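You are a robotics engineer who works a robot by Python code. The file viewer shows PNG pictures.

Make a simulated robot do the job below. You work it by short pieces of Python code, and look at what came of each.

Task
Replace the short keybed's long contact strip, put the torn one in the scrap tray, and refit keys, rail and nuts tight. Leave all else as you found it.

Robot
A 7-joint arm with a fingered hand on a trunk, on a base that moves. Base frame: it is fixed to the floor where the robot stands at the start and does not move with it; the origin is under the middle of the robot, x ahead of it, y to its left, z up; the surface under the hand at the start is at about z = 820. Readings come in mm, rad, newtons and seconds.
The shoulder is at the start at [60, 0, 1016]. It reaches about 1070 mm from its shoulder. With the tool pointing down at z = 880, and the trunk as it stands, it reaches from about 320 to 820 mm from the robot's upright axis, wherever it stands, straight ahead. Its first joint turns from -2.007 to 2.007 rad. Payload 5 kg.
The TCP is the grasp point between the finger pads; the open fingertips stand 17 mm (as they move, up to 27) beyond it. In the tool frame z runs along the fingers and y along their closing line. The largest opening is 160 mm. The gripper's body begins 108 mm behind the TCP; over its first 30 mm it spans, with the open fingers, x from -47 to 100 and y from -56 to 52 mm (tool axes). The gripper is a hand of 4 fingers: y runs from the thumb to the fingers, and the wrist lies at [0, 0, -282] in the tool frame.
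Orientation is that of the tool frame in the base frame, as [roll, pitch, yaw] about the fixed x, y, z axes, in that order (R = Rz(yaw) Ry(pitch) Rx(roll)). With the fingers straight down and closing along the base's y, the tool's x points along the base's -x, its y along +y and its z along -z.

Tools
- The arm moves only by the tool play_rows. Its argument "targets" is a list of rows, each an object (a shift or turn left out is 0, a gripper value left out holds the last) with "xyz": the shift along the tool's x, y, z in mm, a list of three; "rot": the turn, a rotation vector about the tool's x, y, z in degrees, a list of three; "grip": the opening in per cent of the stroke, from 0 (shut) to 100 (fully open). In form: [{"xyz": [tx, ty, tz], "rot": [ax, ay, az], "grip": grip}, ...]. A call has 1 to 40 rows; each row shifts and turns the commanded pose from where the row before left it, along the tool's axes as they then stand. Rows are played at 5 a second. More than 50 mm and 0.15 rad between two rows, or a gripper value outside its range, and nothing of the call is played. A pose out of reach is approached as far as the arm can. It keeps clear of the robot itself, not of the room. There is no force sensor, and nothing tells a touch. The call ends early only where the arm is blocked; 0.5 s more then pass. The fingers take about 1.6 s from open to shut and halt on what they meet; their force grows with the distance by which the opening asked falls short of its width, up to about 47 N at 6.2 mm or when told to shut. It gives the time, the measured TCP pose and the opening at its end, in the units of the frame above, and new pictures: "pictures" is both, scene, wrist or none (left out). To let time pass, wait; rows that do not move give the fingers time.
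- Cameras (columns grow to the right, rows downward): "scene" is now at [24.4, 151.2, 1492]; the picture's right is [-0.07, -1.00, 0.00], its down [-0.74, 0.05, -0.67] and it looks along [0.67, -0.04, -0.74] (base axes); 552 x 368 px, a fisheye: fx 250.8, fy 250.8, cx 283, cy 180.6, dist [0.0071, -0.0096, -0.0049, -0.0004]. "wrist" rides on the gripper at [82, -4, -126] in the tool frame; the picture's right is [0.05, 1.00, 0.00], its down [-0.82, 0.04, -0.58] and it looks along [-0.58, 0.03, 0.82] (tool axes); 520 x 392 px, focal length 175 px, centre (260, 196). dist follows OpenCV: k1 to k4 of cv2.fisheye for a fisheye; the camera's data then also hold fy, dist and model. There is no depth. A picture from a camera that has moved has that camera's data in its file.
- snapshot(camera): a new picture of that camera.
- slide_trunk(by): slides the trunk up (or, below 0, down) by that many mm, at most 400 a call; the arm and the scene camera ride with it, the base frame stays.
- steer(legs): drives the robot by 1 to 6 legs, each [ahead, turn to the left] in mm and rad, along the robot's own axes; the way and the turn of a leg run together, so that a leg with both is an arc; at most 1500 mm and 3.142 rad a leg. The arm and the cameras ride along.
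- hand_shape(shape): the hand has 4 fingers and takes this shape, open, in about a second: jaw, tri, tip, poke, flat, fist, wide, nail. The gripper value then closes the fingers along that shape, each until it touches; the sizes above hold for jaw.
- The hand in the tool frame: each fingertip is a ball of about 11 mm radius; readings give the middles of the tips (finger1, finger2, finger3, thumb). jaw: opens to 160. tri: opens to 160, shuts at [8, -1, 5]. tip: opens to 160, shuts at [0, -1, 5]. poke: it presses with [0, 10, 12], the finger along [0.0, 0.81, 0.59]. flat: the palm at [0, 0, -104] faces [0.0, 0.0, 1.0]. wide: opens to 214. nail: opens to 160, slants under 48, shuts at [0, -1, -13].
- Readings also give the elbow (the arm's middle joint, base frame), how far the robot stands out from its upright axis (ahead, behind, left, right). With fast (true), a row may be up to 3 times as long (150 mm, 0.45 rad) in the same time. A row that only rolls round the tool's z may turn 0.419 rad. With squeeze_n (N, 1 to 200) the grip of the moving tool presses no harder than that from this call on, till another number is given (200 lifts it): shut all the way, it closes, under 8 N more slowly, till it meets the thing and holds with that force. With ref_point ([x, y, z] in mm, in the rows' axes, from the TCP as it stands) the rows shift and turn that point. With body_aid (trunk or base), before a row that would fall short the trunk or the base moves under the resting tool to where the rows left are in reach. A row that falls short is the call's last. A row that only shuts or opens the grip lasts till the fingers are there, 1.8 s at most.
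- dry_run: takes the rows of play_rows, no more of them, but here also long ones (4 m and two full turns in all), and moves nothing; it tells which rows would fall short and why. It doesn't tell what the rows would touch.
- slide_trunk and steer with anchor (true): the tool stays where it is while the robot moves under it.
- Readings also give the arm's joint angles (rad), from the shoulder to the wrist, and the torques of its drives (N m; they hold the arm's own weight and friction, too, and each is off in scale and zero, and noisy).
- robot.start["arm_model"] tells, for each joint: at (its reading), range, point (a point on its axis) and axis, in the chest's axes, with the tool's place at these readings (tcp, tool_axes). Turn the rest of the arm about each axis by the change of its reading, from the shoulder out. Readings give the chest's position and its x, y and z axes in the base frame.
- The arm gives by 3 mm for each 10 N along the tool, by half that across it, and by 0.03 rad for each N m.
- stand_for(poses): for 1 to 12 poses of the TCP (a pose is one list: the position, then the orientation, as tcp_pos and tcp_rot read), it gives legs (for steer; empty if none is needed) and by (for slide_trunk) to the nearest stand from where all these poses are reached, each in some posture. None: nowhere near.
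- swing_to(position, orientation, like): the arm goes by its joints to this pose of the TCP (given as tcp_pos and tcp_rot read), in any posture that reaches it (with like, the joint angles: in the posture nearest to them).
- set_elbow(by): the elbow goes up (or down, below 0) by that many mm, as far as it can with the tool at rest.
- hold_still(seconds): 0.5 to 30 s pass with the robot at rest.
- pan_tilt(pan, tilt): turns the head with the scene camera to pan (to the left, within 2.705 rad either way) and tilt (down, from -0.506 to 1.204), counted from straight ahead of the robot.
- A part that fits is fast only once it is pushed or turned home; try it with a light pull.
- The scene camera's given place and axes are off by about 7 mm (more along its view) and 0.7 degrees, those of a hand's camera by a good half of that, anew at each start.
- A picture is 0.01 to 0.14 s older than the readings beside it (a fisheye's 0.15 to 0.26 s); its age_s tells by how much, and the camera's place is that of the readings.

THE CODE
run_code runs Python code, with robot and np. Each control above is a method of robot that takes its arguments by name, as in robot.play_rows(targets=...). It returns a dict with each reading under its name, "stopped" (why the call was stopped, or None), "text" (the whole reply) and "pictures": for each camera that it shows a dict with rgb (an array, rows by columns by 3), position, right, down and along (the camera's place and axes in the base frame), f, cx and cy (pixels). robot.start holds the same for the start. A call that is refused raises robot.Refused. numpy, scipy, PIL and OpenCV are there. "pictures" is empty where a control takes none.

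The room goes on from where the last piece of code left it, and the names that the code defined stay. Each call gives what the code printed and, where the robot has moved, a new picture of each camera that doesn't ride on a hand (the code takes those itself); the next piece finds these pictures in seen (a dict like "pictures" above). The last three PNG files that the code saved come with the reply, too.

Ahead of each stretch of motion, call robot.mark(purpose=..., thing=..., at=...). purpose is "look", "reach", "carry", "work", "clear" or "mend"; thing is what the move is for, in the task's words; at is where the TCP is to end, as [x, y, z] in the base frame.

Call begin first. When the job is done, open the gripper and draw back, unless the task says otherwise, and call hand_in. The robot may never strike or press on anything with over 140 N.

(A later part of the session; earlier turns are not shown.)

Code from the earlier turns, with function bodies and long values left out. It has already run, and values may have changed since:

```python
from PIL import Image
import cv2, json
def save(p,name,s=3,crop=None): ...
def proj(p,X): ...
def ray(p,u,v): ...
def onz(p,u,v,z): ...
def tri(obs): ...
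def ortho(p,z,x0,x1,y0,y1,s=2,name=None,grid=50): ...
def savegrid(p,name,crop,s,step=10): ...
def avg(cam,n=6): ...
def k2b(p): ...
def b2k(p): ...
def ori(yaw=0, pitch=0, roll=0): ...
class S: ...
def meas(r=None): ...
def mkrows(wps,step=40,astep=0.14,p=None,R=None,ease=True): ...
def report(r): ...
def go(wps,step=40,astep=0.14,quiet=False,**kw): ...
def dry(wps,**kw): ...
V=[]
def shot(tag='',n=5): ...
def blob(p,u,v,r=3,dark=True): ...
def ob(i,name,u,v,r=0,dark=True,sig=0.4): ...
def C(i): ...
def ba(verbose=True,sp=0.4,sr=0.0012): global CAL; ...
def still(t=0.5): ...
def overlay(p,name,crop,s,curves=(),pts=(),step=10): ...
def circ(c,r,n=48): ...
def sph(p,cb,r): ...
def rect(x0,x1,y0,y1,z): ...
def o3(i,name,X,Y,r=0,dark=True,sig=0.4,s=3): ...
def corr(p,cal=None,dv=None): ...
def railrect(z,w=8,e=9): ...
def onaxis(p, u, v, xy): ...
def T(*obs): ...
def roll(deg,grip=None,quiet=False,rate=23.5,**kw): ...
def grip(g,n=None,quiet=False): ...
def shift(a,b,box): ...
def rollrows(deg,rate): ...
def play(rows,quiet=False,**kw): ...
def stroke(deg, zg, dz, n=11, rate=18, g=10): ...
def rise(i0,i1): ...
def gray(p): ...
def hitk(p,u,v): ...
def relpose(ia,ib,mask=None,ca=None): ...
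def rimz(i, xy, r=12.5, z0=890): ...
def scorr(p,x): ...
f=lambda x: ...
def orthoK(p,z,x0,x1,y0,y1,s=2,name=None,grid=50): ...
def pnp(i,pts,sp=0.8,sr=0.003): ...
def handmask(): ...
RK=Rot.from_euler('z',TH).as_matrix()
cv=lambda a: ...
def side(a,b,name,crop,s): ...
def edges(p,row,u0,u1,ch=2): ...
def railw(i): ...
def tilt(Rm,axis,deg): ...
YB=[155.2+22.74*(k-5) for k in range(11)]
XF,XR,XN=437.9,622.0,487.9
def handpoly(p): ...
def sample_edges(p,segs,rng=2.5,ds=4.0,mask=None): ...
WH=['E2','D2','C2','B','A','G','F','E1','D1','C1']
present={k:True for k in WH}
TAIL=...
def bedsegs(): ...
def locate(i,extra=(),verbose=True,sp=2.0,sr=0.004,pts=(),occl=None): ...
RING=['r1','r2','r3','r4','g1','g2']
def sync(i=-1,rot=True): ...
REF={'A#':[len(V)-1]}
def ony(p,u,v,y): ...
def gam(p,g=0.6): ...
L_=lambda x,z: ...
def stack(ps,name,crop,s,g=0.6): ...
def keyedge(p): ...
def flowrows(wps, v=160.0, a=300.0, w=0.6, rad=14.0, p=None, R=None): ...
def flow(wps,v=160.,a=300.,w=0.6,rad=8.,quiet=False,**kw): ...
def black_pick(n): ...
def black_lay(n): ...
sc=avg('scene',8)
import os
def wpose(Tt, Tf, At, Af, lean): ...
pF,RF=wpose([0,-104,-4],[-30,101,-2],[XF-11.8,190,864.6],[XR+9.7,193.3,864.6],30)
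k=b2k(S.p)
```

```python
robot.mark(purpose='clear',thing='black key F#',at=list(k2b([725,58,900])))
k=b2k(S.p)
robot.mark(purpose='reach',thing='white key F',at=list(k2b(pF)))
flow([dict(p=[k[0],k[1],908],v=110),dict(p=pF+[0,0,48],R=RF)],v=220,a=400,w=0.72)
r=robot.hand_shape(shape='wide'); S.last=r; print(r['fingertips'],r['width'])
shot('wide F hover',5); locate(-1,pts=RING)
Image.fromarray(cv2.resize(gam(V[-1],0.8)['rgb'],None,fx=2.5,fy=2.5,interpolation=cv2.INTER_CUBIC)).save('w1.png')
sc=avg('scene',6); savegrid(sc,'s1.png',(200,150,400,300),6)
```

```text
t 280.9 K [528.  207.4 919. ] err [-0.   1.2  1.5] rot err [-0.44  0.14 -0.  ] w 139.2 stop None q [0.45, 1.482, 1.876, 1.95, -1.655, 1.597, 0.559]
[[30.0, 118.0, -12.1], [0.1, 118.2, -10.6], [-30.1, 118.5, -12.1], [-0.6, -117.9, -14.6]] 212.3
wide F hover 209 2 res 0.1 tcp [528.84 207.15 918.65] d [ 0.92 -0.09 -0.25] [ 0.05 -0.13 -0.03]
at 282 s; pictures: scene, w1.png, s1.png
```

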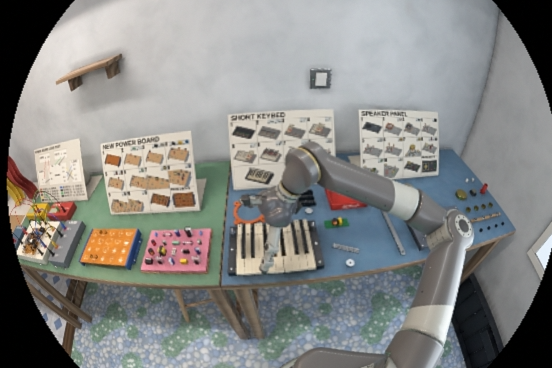

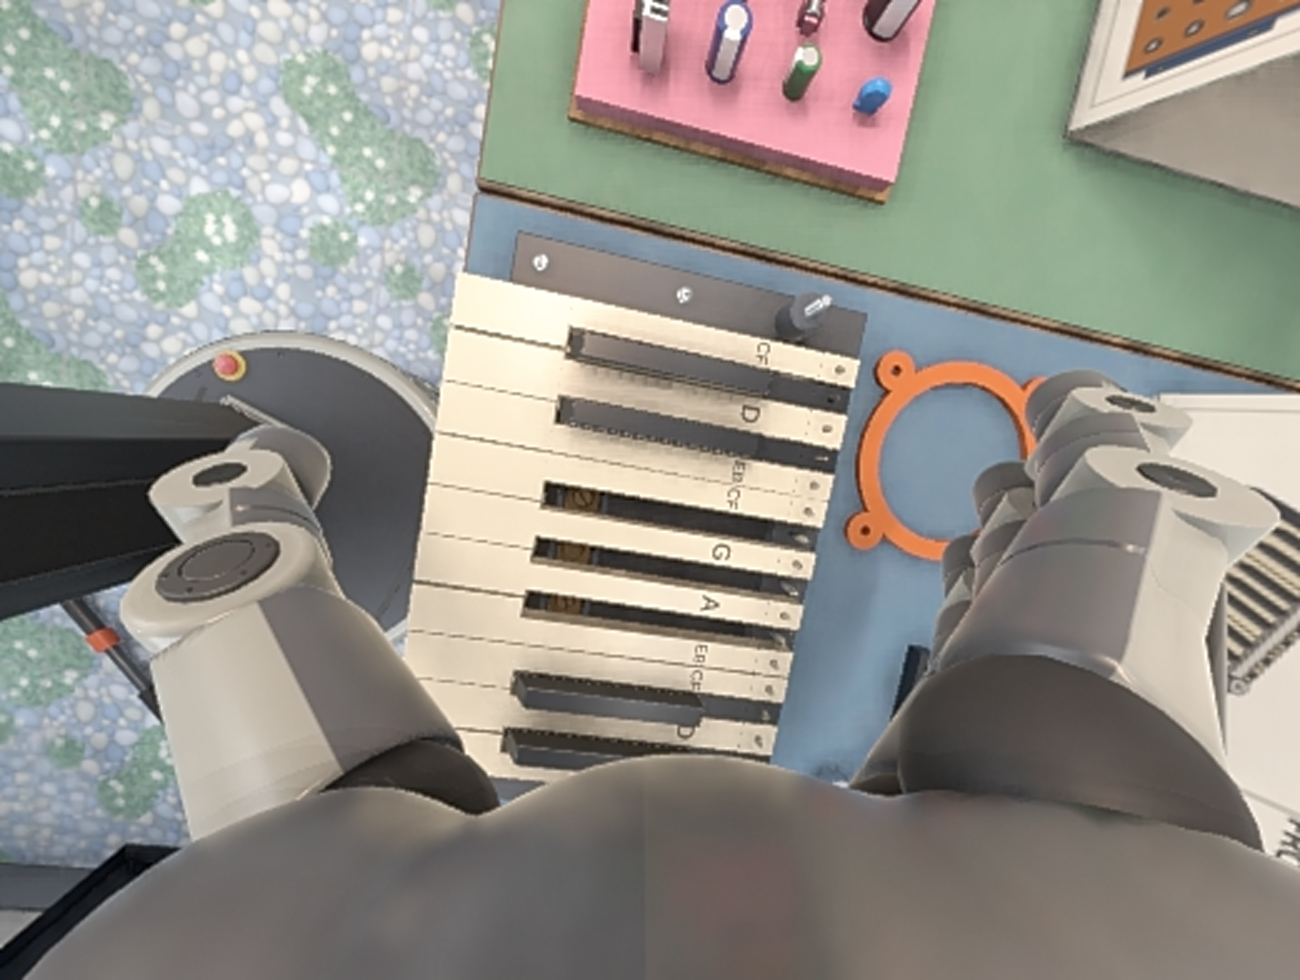

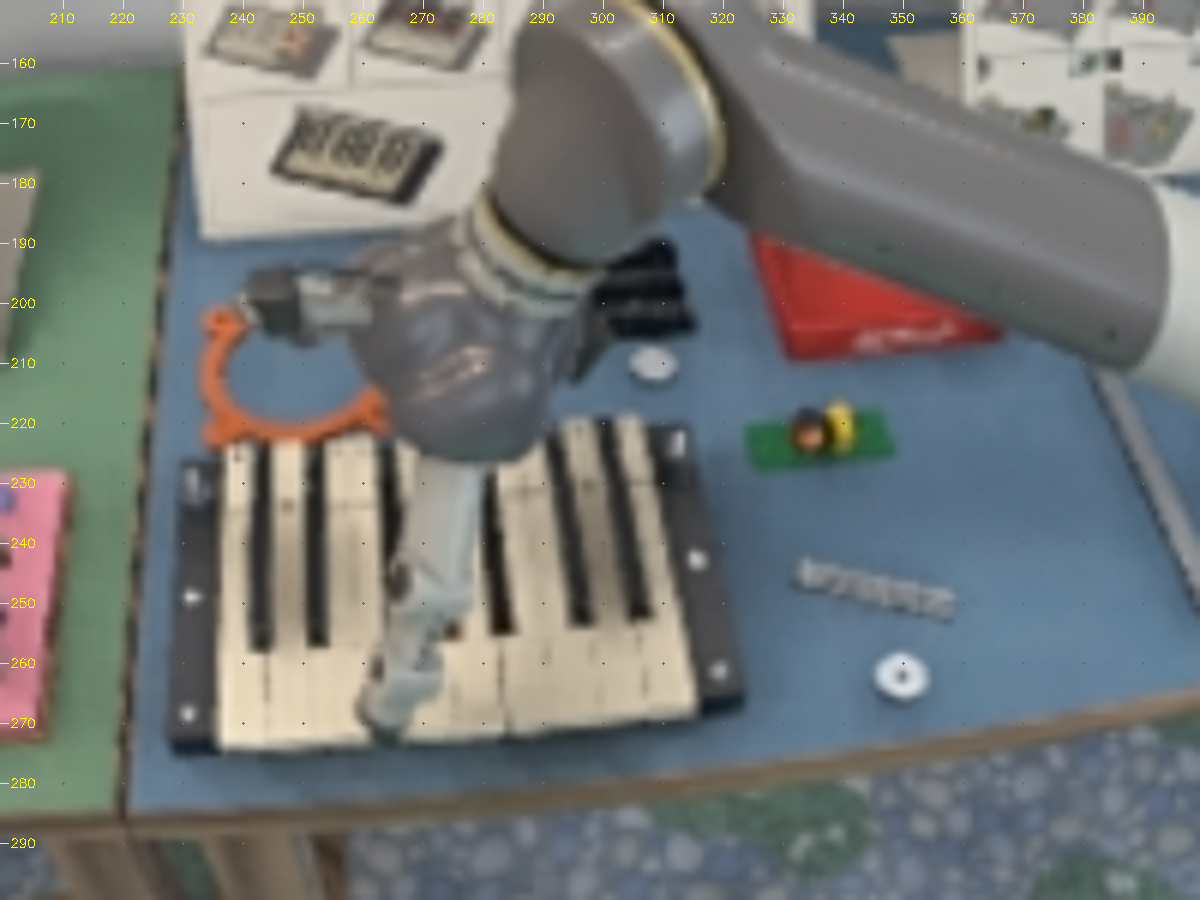

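```python
p=C(-1)
def ontool(p,u,v,x):
    o=p['tR'].T@(p['position']-p['tp']); d=p['tR'].T@ray(p,u,v); return o+d*(x-o[0])/d[0]
for nm,(u,v),xs in [('thumb DIP',(218/2.5-.3,473/2.5-.3),(11,13,15)),('thumb PIP',(218/2.5-.3,568/2.5-.3),(13,15,17)),('f1 DIP',(1130/2.5-.3,402/2.5-.3),(40,42)),('f1 PIP',(1178/2.5-.3,480/2.5-.3),(41,43))]:
    print(nm,[ontool(p,u,v,x).round(1) for x in xs])
cur=[sph(p,p['tp']+p['tR']@t,r_) for t,r_ in zip(p['tips'],(9.7,9.7,9.7,11.8))]
overlay(gam(p,0.8),'w1.png',(40,120,520,320),3,cur,step=20)
```

```text
thumb DIP [array([  11. , -112.3,  -34.3]), array([  13. , -109. ,  -37.1]), array([  15. , -105.8,  -39.9])]
thumb PIP [array([ 13. , -84.4, -68.5]), array([ 15. , -82. , -70.3]), array([ 17. , -79.5, -72.1])]
f1 DIP [array([ 40. , 110.8, -31.4]), array([ 42. , 104.7, -36.5])]
f1 PIP [array([ 41. ,  85.2, -67.5]), array([ 43. ,  80.3, -70.8])]
at 282 s; pictures: w1.png
```

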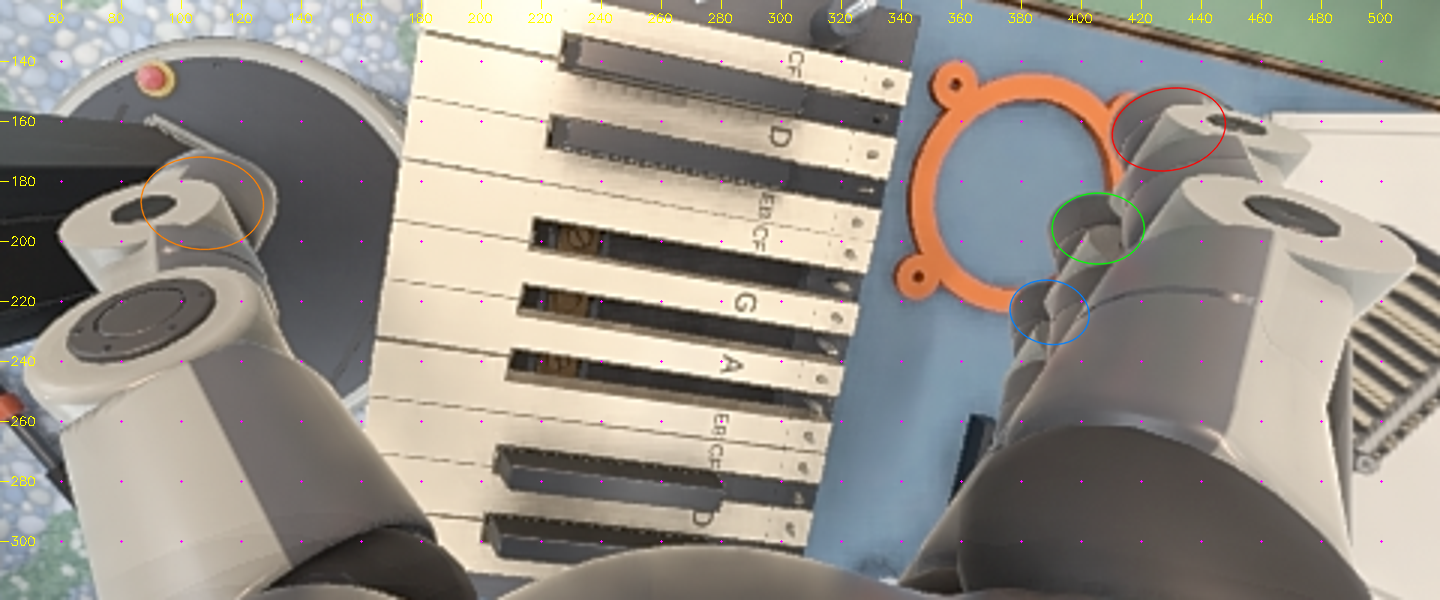

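```python
sync(-1,rot=False)
r=flow([dict(p=pF+[0,0,16],R=RF,g=92)],v=70,a=200)
print(r['fingertips'])
shot('F pre',5); p=locate(-1,pts=RING)
print([b2k(p['tp']+p['tR']@t).round(1) for t in p['tips']])
cur=[sph(p,p['tp']+p['tR']@t,r_) for t,r_ in zip(p['tips'],(9.7,9.7,9.7,11.8))]
overlay(gam(p,0.8),'w1.png',(40,120,520,320),3,cur,step=20)
```

```text
t 283.3 K [526.7 205.1 885.7] err [-1.3 -1.1  0.2] rot err [-0.41  0.29  0.14] w 196.4 stop None q [0.464, 1.531, 1.826, 1.983, -1.693, 1.559, 0.565]
[[29.6, 108.3, -5.6], [0.3, 108.5, -5.1], [-30.3, 107.9, -4.5], [-0.2, -108.6, -6.5]]
F pre 177 1 res 0.1 tcp [527.94 205.36 884.57] d [ 1.22  0.23 -1.13] [ 0.08 -0.13  0.05]
[array([630.1, 243.1, 912.3]), array([635. , 218.3, 897.5]), array([639.3, 192.3, 882. ]), array([420.8, 186.7, 881.8])]
at 283 s; pictures: scene, w1.png
```

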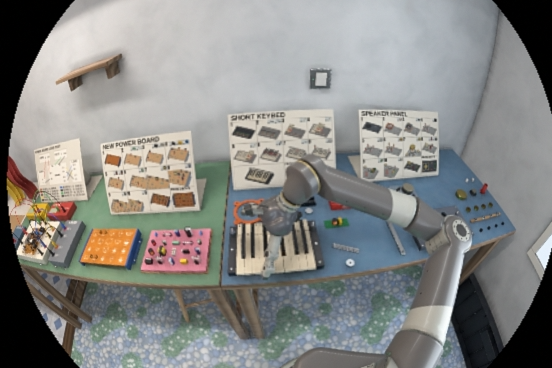

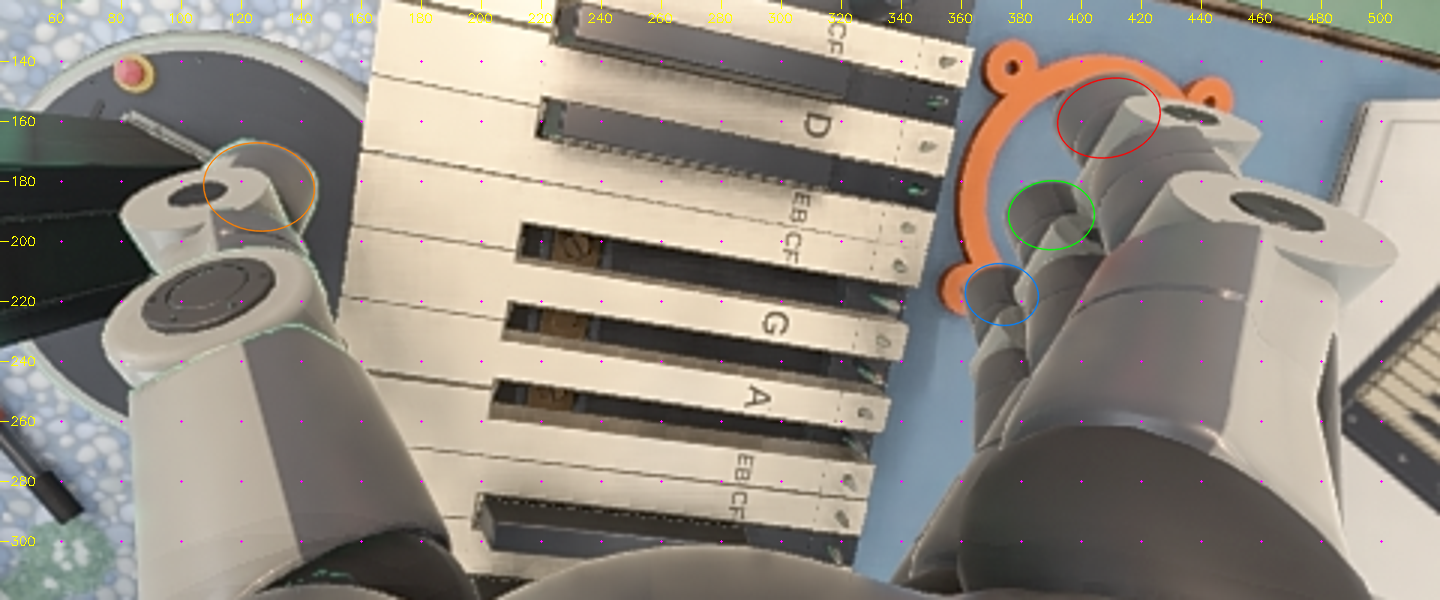

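```python
TT=np.array([0,-101,-1.3]); TF=np.array([-30,101,-0.4])
WY={'F':(190.0,193.3),'G':(167.0,168.3),'A':(143.4,142.2),'B':(120.5,117.8)}
def wgrip(n,dz=0,lean=30): return wpose(TT,TF,[XF-10.3,WY[n][0],863.9+dz],[XR+8.2,WY[n][1],864.3+dz],lean)
def wtips(p): return b2k(p['tp']+p['tR']@TT).round(2),b2k(p['tp']+p['tR']@TF).round(2)
pF,RF=wgrip('F'); print(pF)
sync(-1,rot=True)
r=flow([dict(p=pF,R=RF)],v=25,a=100)
shot('F open',5); p=locate(-1,pts=RING); print(wtips(p))
cur=[sph(p,p['tp']+p['tR']@t,r_) for t,r_ in zip(p['tips'],(9.7,9.7,9.7,11.8))]
overlay(gam(p,0.8),'w1.png',(80,120,460,320),4,cur,step=20)
```

```text
[526.47 204.89 870.77]
t 284.6 K [525.5 205.8 871.1] err [-1.   0.9  0.3] rot err [ 0.1  -0.   -0.13] w 198.1 stop None q [0.476, 1.55, 1.805, 2.002, -1.703, 1.531, 0.574]
F open 168 1 res 0.11 tcp [525.2  205.25 871.4 ] d [-0.28 -0.54  0.3 ] [ 0.09 -0.04  0.08]
(array([425.52, 190.45, 864.41]), array([629.72, 193.6 , 864.96]))
at 285 s; pictures: scene, w1.png
```

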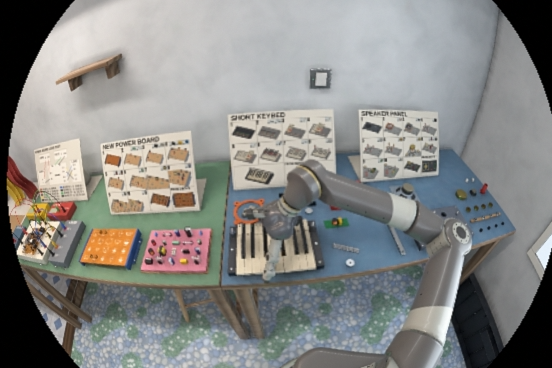

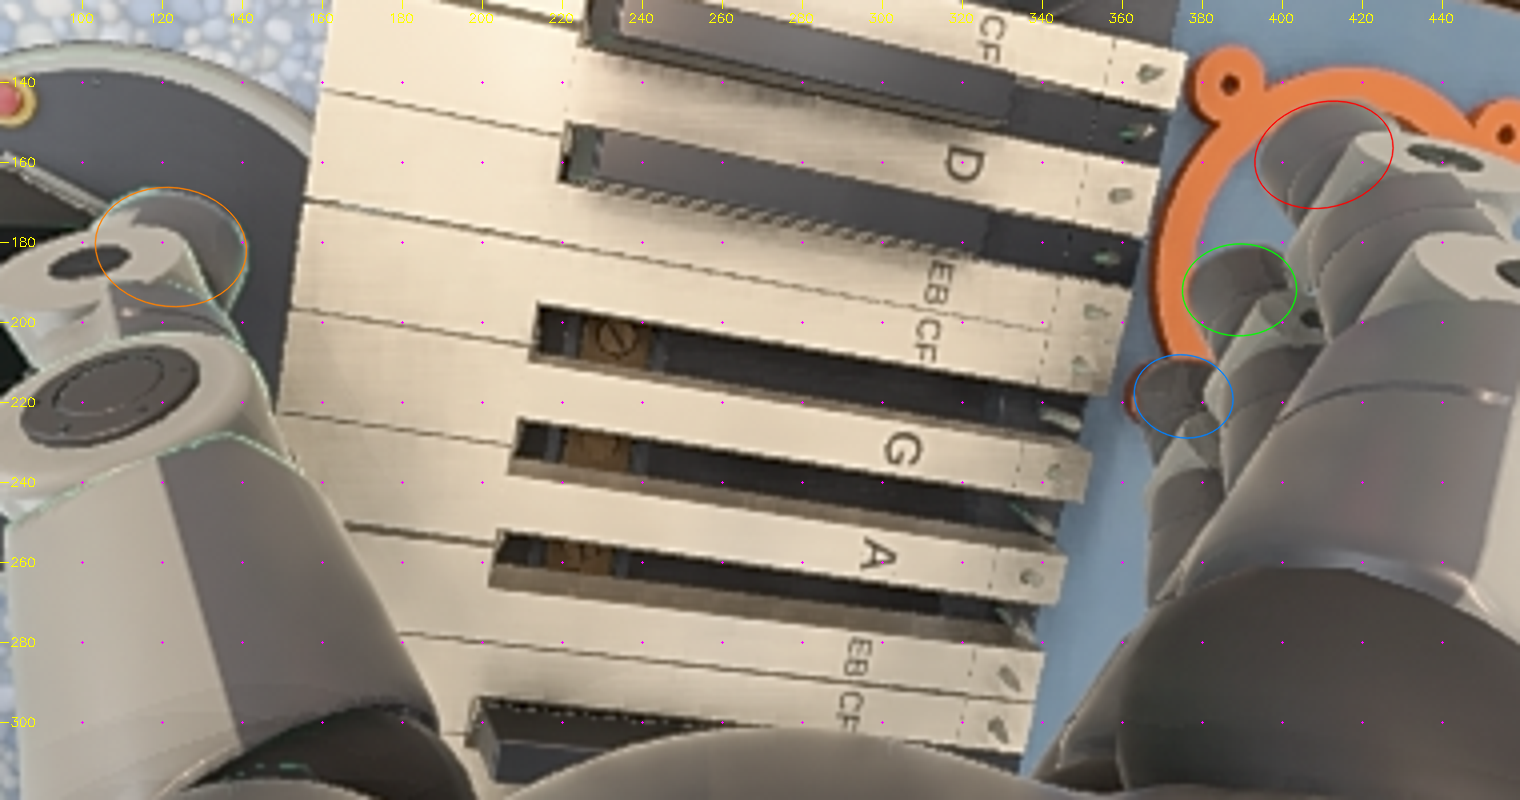

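```python
REF['F']=[len(V)-1]
sync(-1,rot=False)
rows,_,_=mkrows([dict(p=pF)])
r=play(rows+[{'grip':80}],squeeze_n=12); print(r['fingertips'],r['joint torques'])
shot('F grip',5); p=locate(-1,pts=RING); print(wtips(p)); REF['F'].append(len(V)-1)
print([b2k(p['tp']+p['tR']@t).round(1) for t in p['tips']])
cur=[sph(p,p['tp']+p['tR']@t,r_) for t,r_ in zip(p['tips'],(9.7,9.7,9.7,11.8))]
overlay(gam(p,0.8),'w1.png',(80,120,460,320),4,cur,step=20)
```

```text
t 286.1 K [526.4 204.7 871.2] err [-0.1 -0.2  0.4] rot err [ 0.02  0.13 -0.16] w 182.3 stop None q [0.476, 1.55, 1.803, 2.0, -1.703, 1.531, 0.572]
[[29.4, 95.1, 1.7], [-0.2, 96.9, 2.1], [-29.8, 103.2, 0.5], [-0.2, -100.9, -0.3]] [-1.6, -22.29, 9.5, -0.1, 0.33, -0.79, 0.14]
F grip 142 0 res 0.1 tcp [526.07 204.59 870.99] d [-0.29 -0.13 -0.21] [ 0.56 -0.18  0.12]
(array([426.4 , 189.83, 863.89]), array([630.6, 193. , 864.5]))
[array([615.2, 243.7, 892. ]), array([621.7, 219. , 877. ]), array([632.7, 193.9, 864. ]), array([426.5, 190.2, 862.9])]
at 286 s; pictures: scene, w1.png
```

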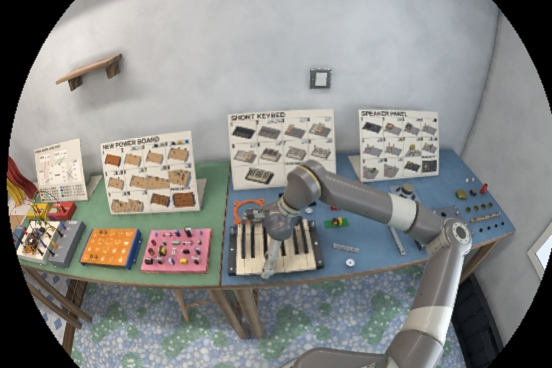

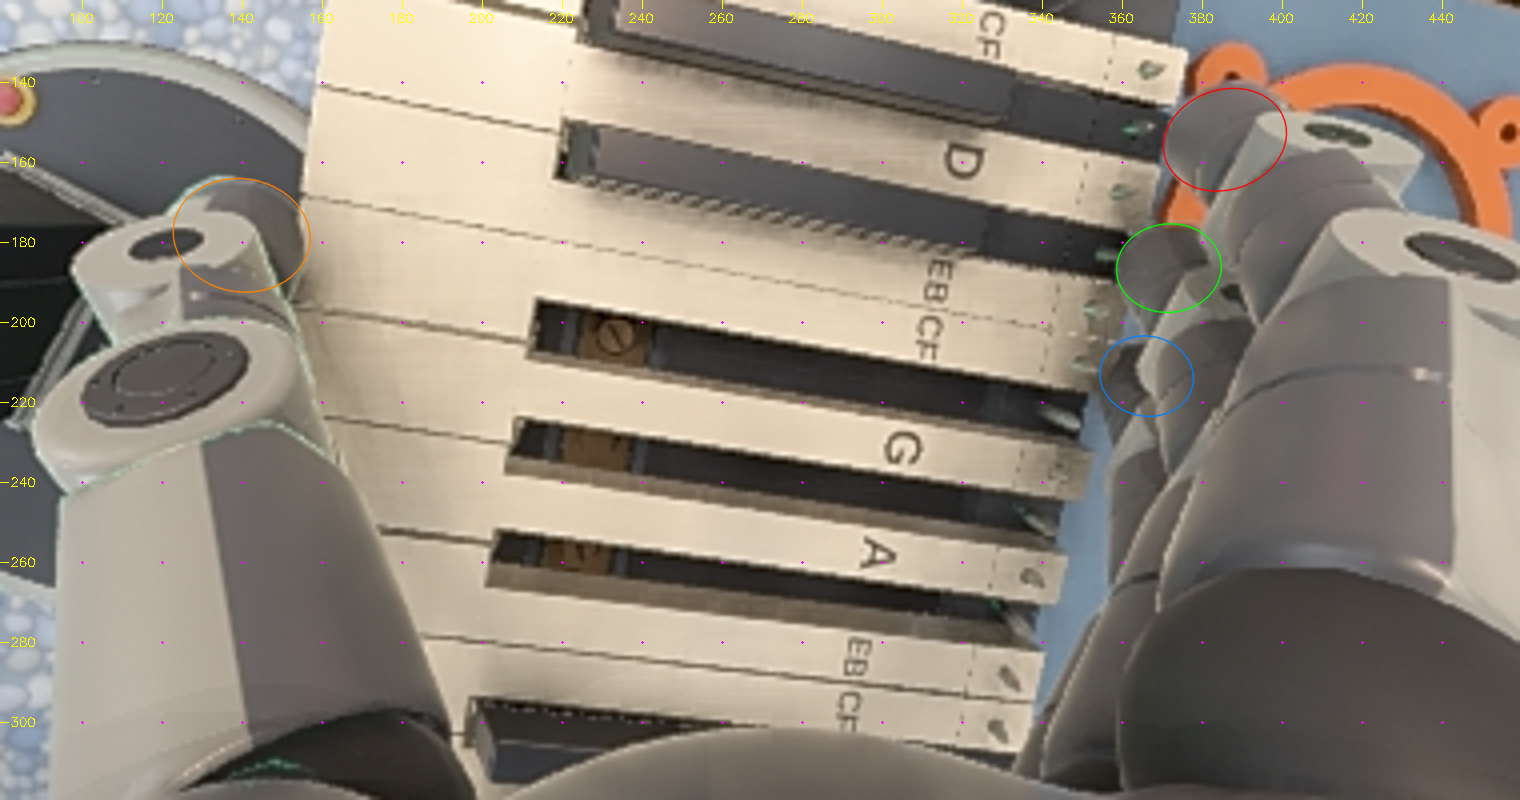

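```python
robot.mark(purpose='work',thing='white key F',at=list(k2b(pF+[0,0,20])))
r=go([dict(p=pF+[0,0,7],step=1.8)]); print(r['fingertips'],r['joint torques'])
present['F']=False
shot('F up7',5); p=locate(-1,pts=RING); print(wtips(p))
stack(V[-2:],'w1.png',(120,140,400,250),5,0.9)
```

```text
t 287.4 K [526.9 203.9 880. ] err [ 0.4 -1.   2.2] rot err [ 0.04  0.29 -0.24] w 164.9 stop None q [0.473, 1.536, 1.815, 1.988, -1.688, 1.541, 0.567]
[[29.8, 89.9, 6.5], [-0.3, 90.6, 6.4], [-30.1, 100.5, 2.2], [0.0, -98.6, 0.8]] [-1.95, -21.59, 7.74, 0.99, 0.9, -0.34, 0.02]
F up7 96 0 res 0.1 tcp [527.4  204.39 879.6 ] d [ 0.5  0.5 -0.4] [ 0.1  -0.16  0.12]
(array([427.69, 189.71, 872.92]), array([631.89, 192.6 , 872.88]))
at 287 s; pictures: scene, w1.png
```

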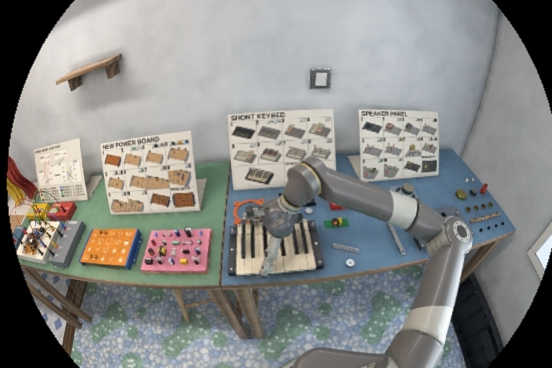

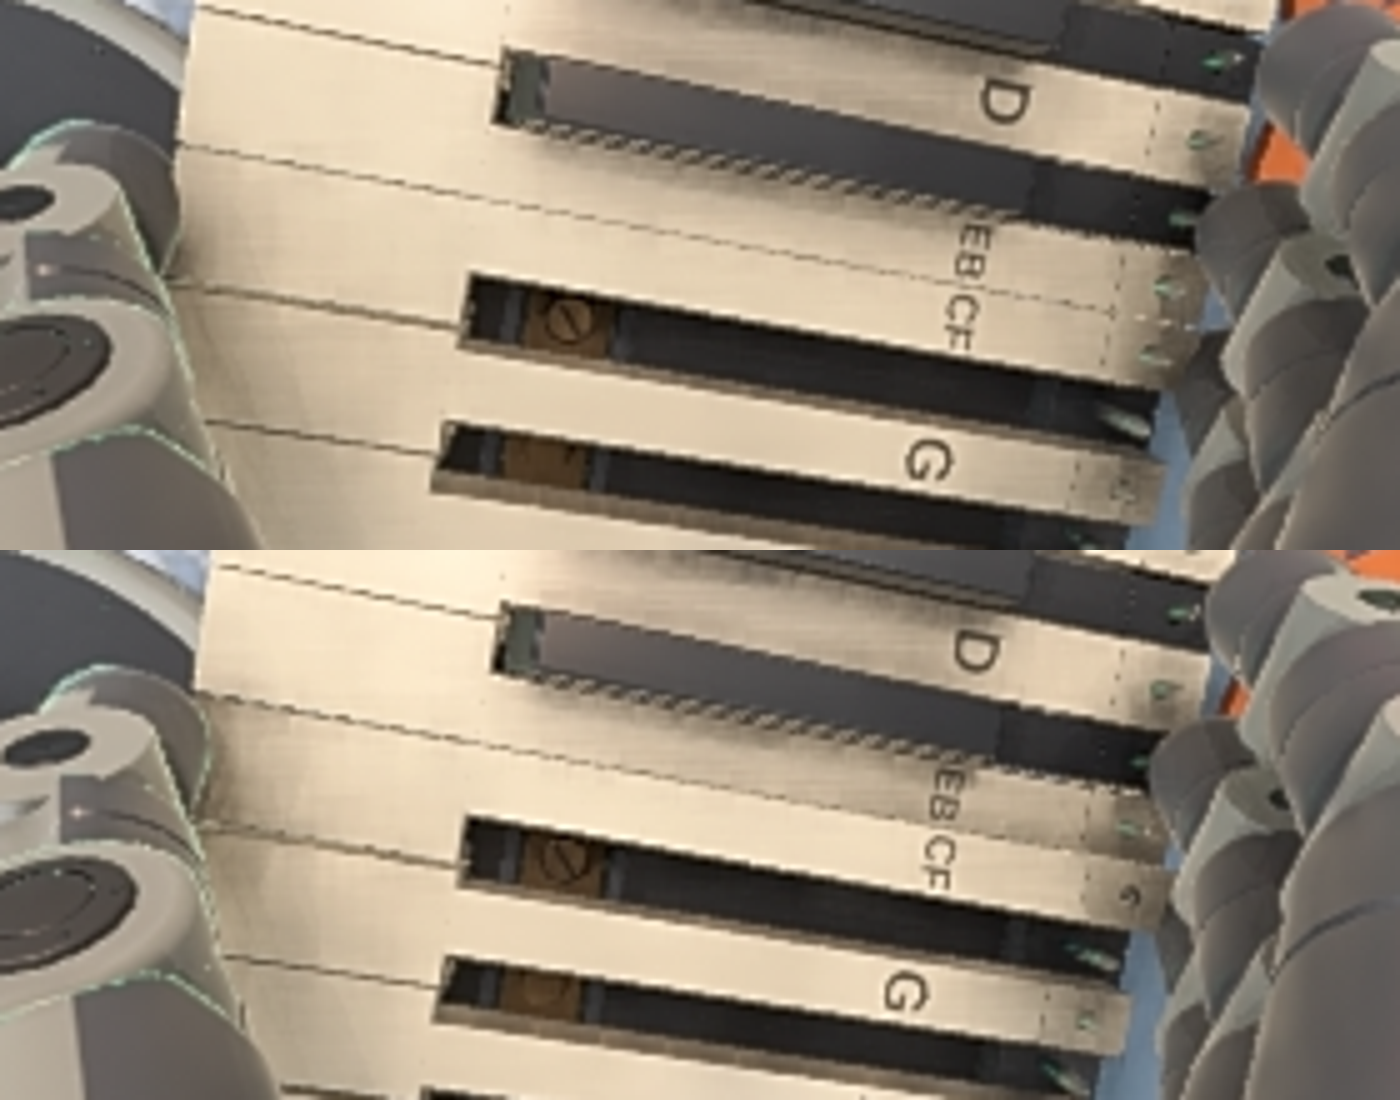

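```python
for i,(u,v) in ((-2,(80+166/4-.4,120+243/4-.4)),(-1,(120+48/5-.4,140+(746-550)/5-.4))):
    p=C(i); print([ontool(p,u,v,x).round(1) for x in (11,12,13)],p['tips'][3])
p=C(-1); print([b2k(p['tp']+p['tR']@t).round(1) for t in p['tips']])
stack([V[-3],V[-2],V[-1]],'w1.png',(120,155,240,215),8,0.9)
stack([V[-3],V[-2],V[-1]],'w2.png',(290,170,410,230),8,0.8)
```

```text
[array([ 11. , -98.3, -22.4]), array([ 12. , -96.9, -24. ]), array([ 13. , -95.5, -25.6])] [  -0.2 -100.9   -0.3]
[array([ 11. , -94.3, -19.9]), array([ 12. , -92.9, -21.5]), array([ 13. , -91.6, -23.2])] [  0.  -98.6   0.8]
[array([611.4, 245.6, 895.7]), array([616.9, 219.9, 880.9]), array([631.4, 193.7, 870.5]), array([430.1, 191.1, 871.3])]
at 287 s; pictures: w1.png, w2.png
```

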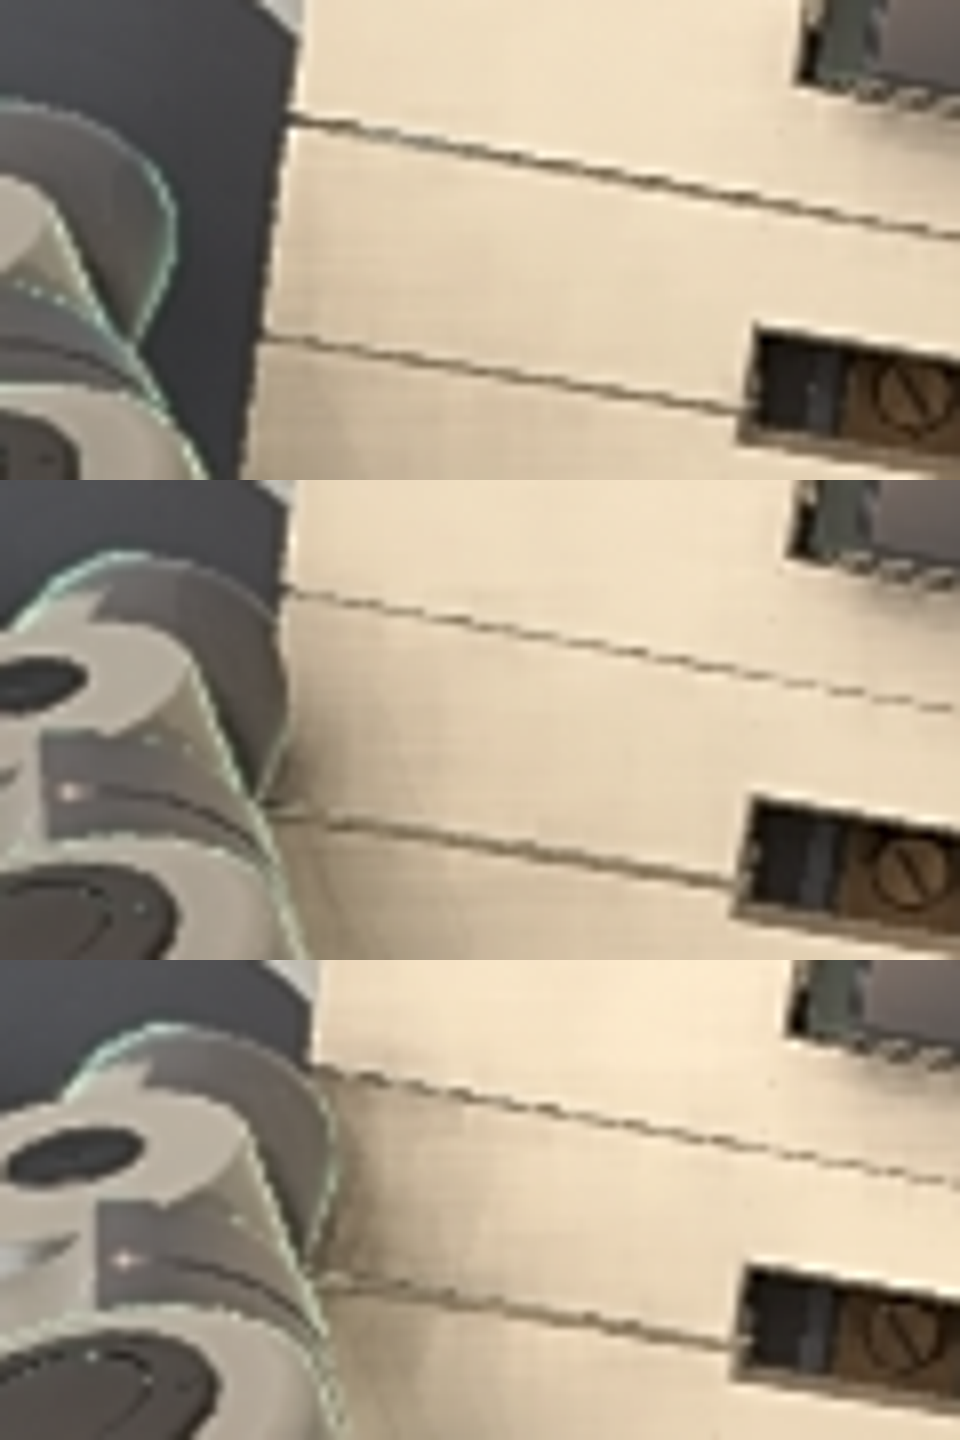

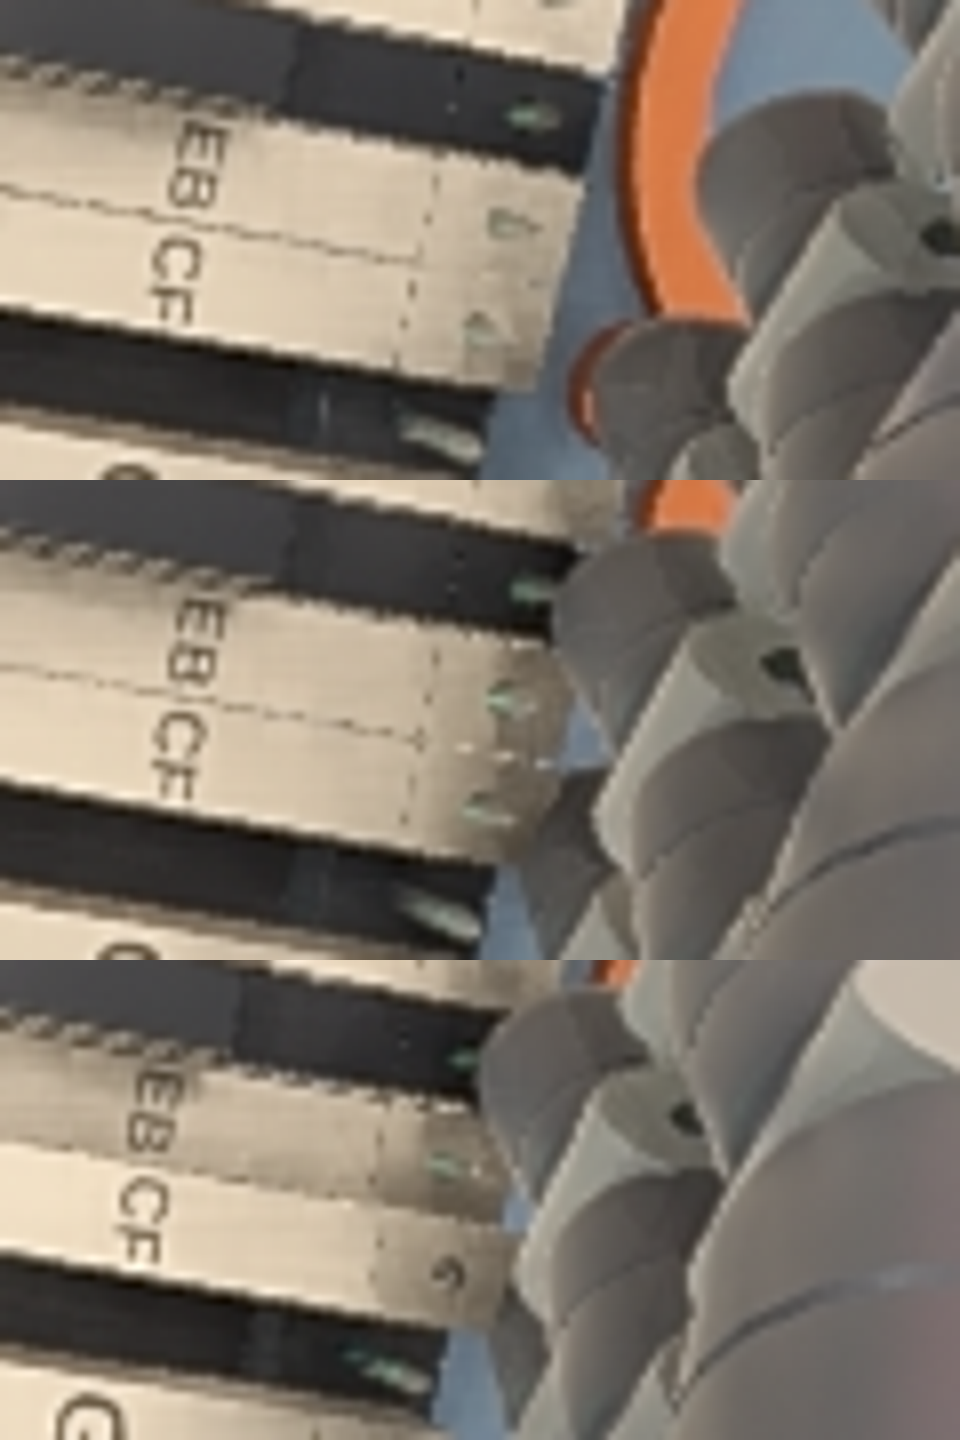

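```python
WY['F']=(191.3,193.3)
def wgrip(n,dz=0,lean=34): return wpose(TT,TF,[XF-10.3,WY[n][0],863.6+dz],[XR+8.6,WY[n][1],864.4+dz],lean)
pF,RF=wgrip('F'); print(pF)
robot.mark(purpose='mend',thing='white key F',at=list(k2b(pF)))
sync(-1,rot=True)
r=go([dict(p=pF,R=RF,g=90,step=2.4)])
present['F']=True
shot('F open',5); p=locate(-1,pts=RING); print(wtips(p)); REF['F']=[len(V)-1]
cur=[sph(p,p['tp']+p['tR']@t,r_) for t,r_ in zip(p['tips'],(9.7,9.7,9.7,11.8))]
overlay(gam(p,0.8),'w1.png',(80,120,460,320),4,cur,step=20)
```

```text
[526.74 205.06 871.58]
t 288.6 K [527.  207.  870.4] err [ 0.3  2.  -1.2] rot err [ 0.01 -0.28  0.02] w 195.2 stop None q [0.504, 1.611, 1.817, 2.019, -1.707, 1.496, 0.567]
F open 146 1 res 0.1 tcp [526.87 206.7  870.07] d [-0.13 -0.35 -0.33] [ 0.13 -0.03  0.14]
(array([427.2 , 192.68, 861.51]), array([631.39, 195.25, 863.44]))
at 289 s; pictures: scene, w1.png
```

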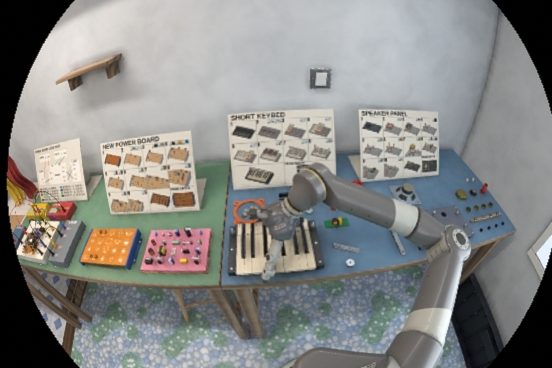

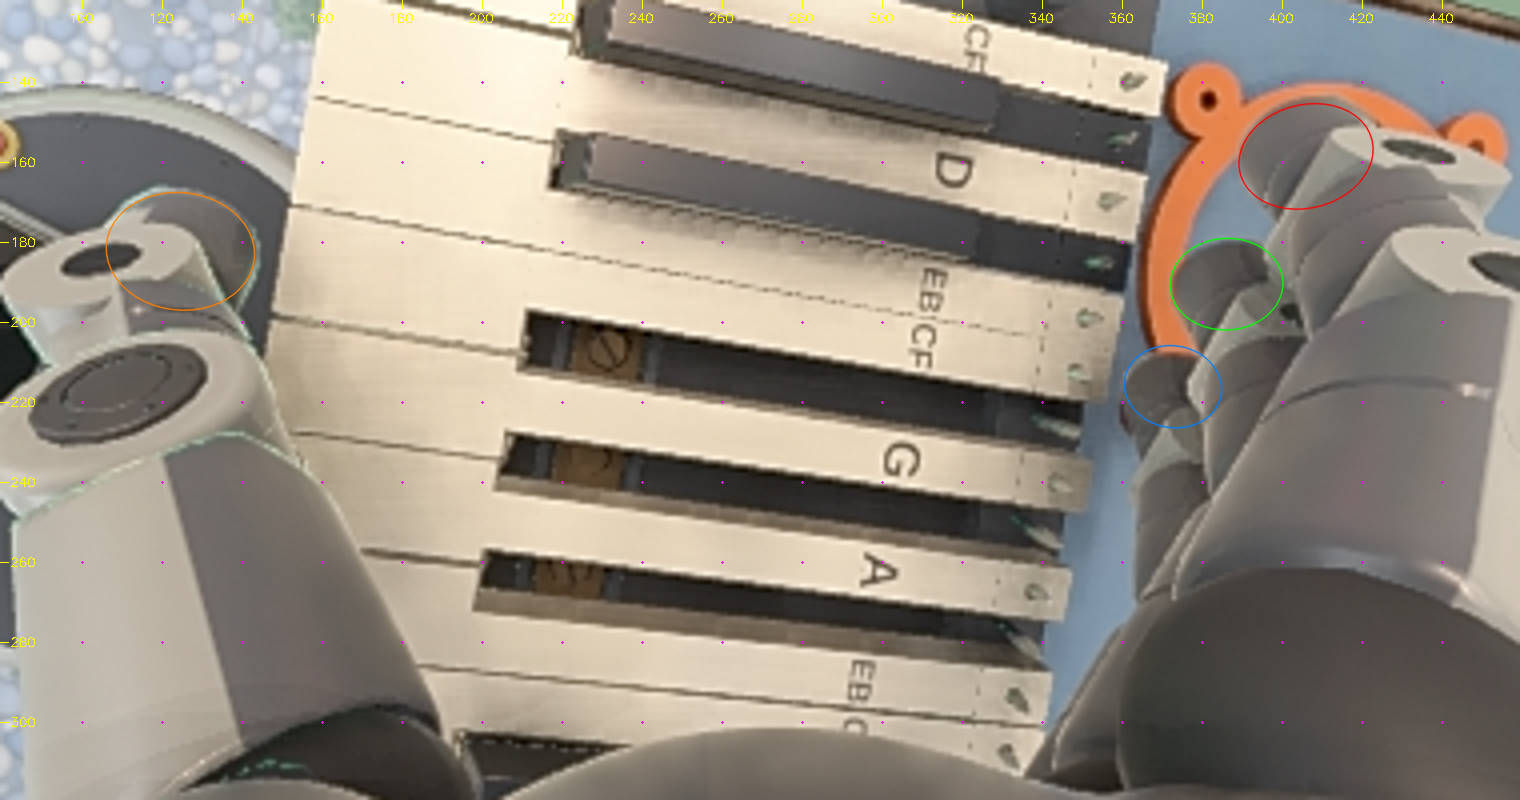

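```python
sync(-1,rot=False)
rows,_,_=mkrows([dict(p=pF+[0,0,-0.6])])
r=play(rows+[{'grip':80}]+[{}]*4,squeeze_n=12); print(r['fingertips'],r['joint torques'])
shot('F grip',5); p=locate(-1,pts=RING); print(wtips(p)); REF['F'].append(len(V)-1)
print([b2k(p['tp']+p['tR']@t).round(1) for t in p['tips']])
cur=[sph(p,p['tp']+p['tR']@t,r_) for t,r_ in zip(p['tips'],(9.7,9.7,9.7,11.8))]
overlay(gam(p,0.8),'w1.png',(80,120,460,320),4,cur,step=20)
```

```text
t 290.4 K [525.7 204.  871.3] err [-1.1 -1.   0.3] rot err [ 0.02 -0.33  0.21] w 174.8 stop None q [0.51, 1.607, 1.82, 2.021, -1.703, 1.497, 0.565]
[[30.1, 91.0, 5.0], [-0.4, 92.6, 2.0], [-30.2, 101.4, 0.6], [0.1, -101.7, -1.3]] [-1.13, -21.31, 7.82, 0.47, 0.08, -0.8, 0.04]
F grip 141 0 res 0.1 tcp [526.17 204.76 872.31] d [0.49 0.75 1.01] [ 0.56 -0.22 -0.08]
(array([426.53, 190.86, 863.24]), array([630.72, 193.31, 866.03]))
[array([611. , 243.9, 894.2]), array([617.6, 217.6, 879.7]), array([631.2, 193.8, 865.1]), array([425.8, 190.8, 863.2])]
at 290 s; pictures: scene, w1.png
```

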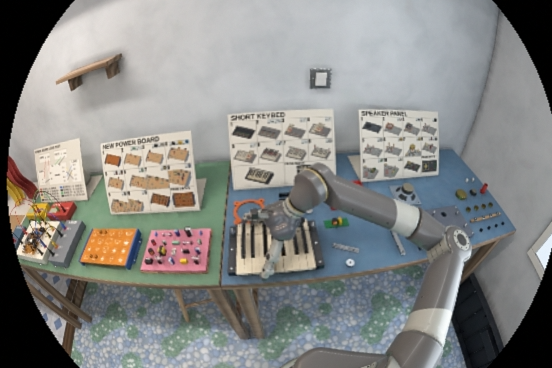

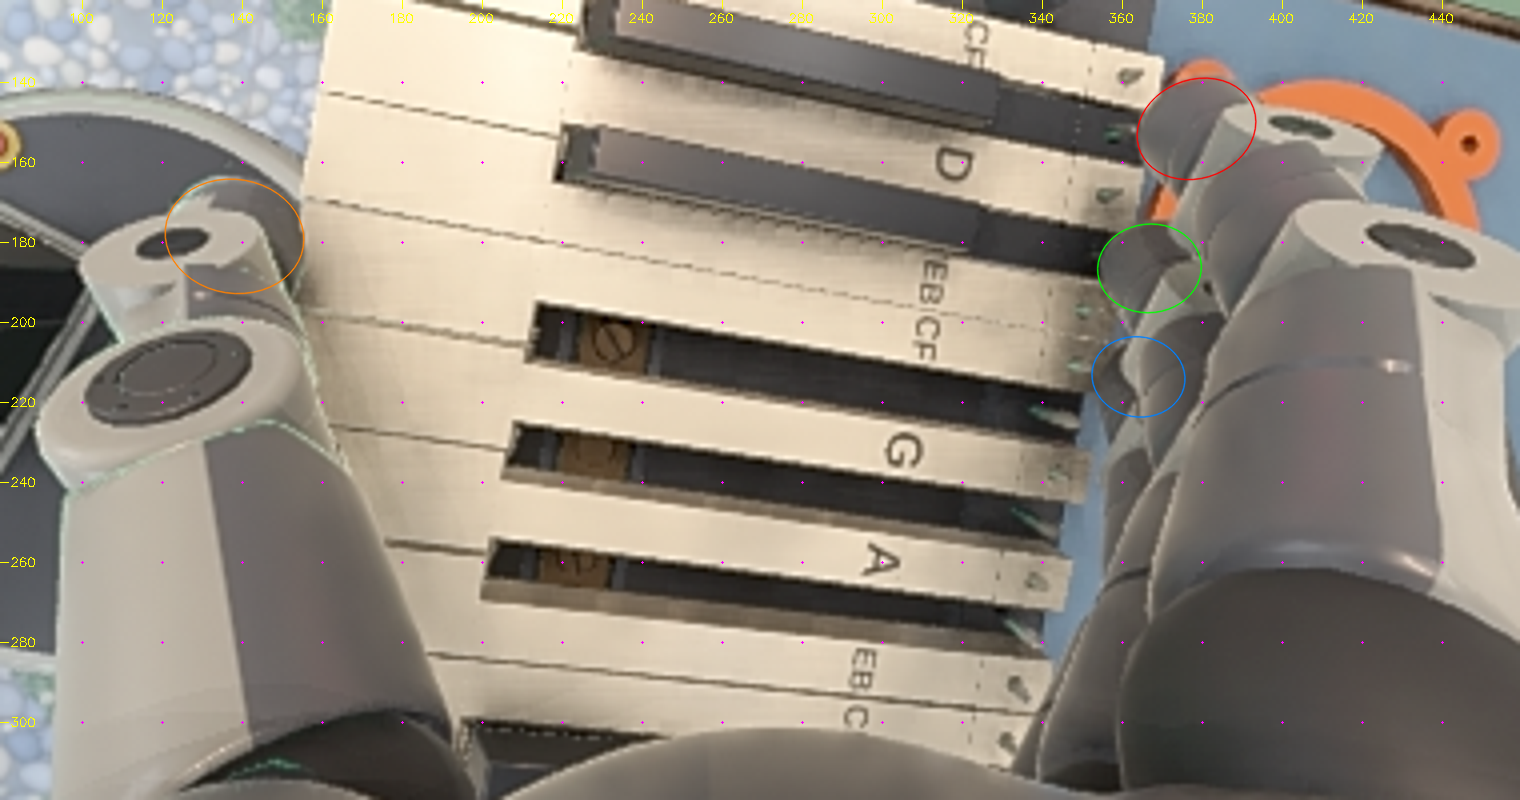

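```python
r=play([{'grip':78}]+[{}]*3,squeeze_n=20); print(r['fingertips'],r['joint torques'])
shot('F grip2',5); p=locate(-1,pts=RING); print(wtips(p)); REF['F'][1]=len(V)-1
print([b2k(p['tp']+p['tR']@t).round(1) for t in p['tips']])
stack([V[-3],V[-2],V[-1]],'w1.png',(110,150,400,225),5,0.9)
```

```text
t 291.7 K [525.7 205.3 873.1] err [-1.   0.2  2.1] rot err [ 0.16 -0.45 -0.05] w 169.1 stop None q [0.51, 1.607, 1.822, 2.023, -1.703, 1.497, 0.565]
[[30.3, 87.4, 5.6], [-0.4, 92.8, 3.4], [-30.2, 101.4, 0.6], [0.3, -99.9, -0.4]] [-1.54, -20.55, 7.85, -0.17, -0.22, -0.85, 0.17]
F grip2 138 0 res 0.1 tcp [526.06 204.42 873.23] d [ 0.35 -0.85  0.13] [ 0.51 -0.23  0.15]
(array([426.44, 190.59, 863.91]), array([630.61, 192.92, 867.17]))
[array([607.3, 243.5, 894.6]), array([617.7, 218.1, 879.8]), array([631.1, 193.4, 866.3]), array([427.5, 191.5, 863.4])]
at 292 s; pictures: scene, w1.png
```

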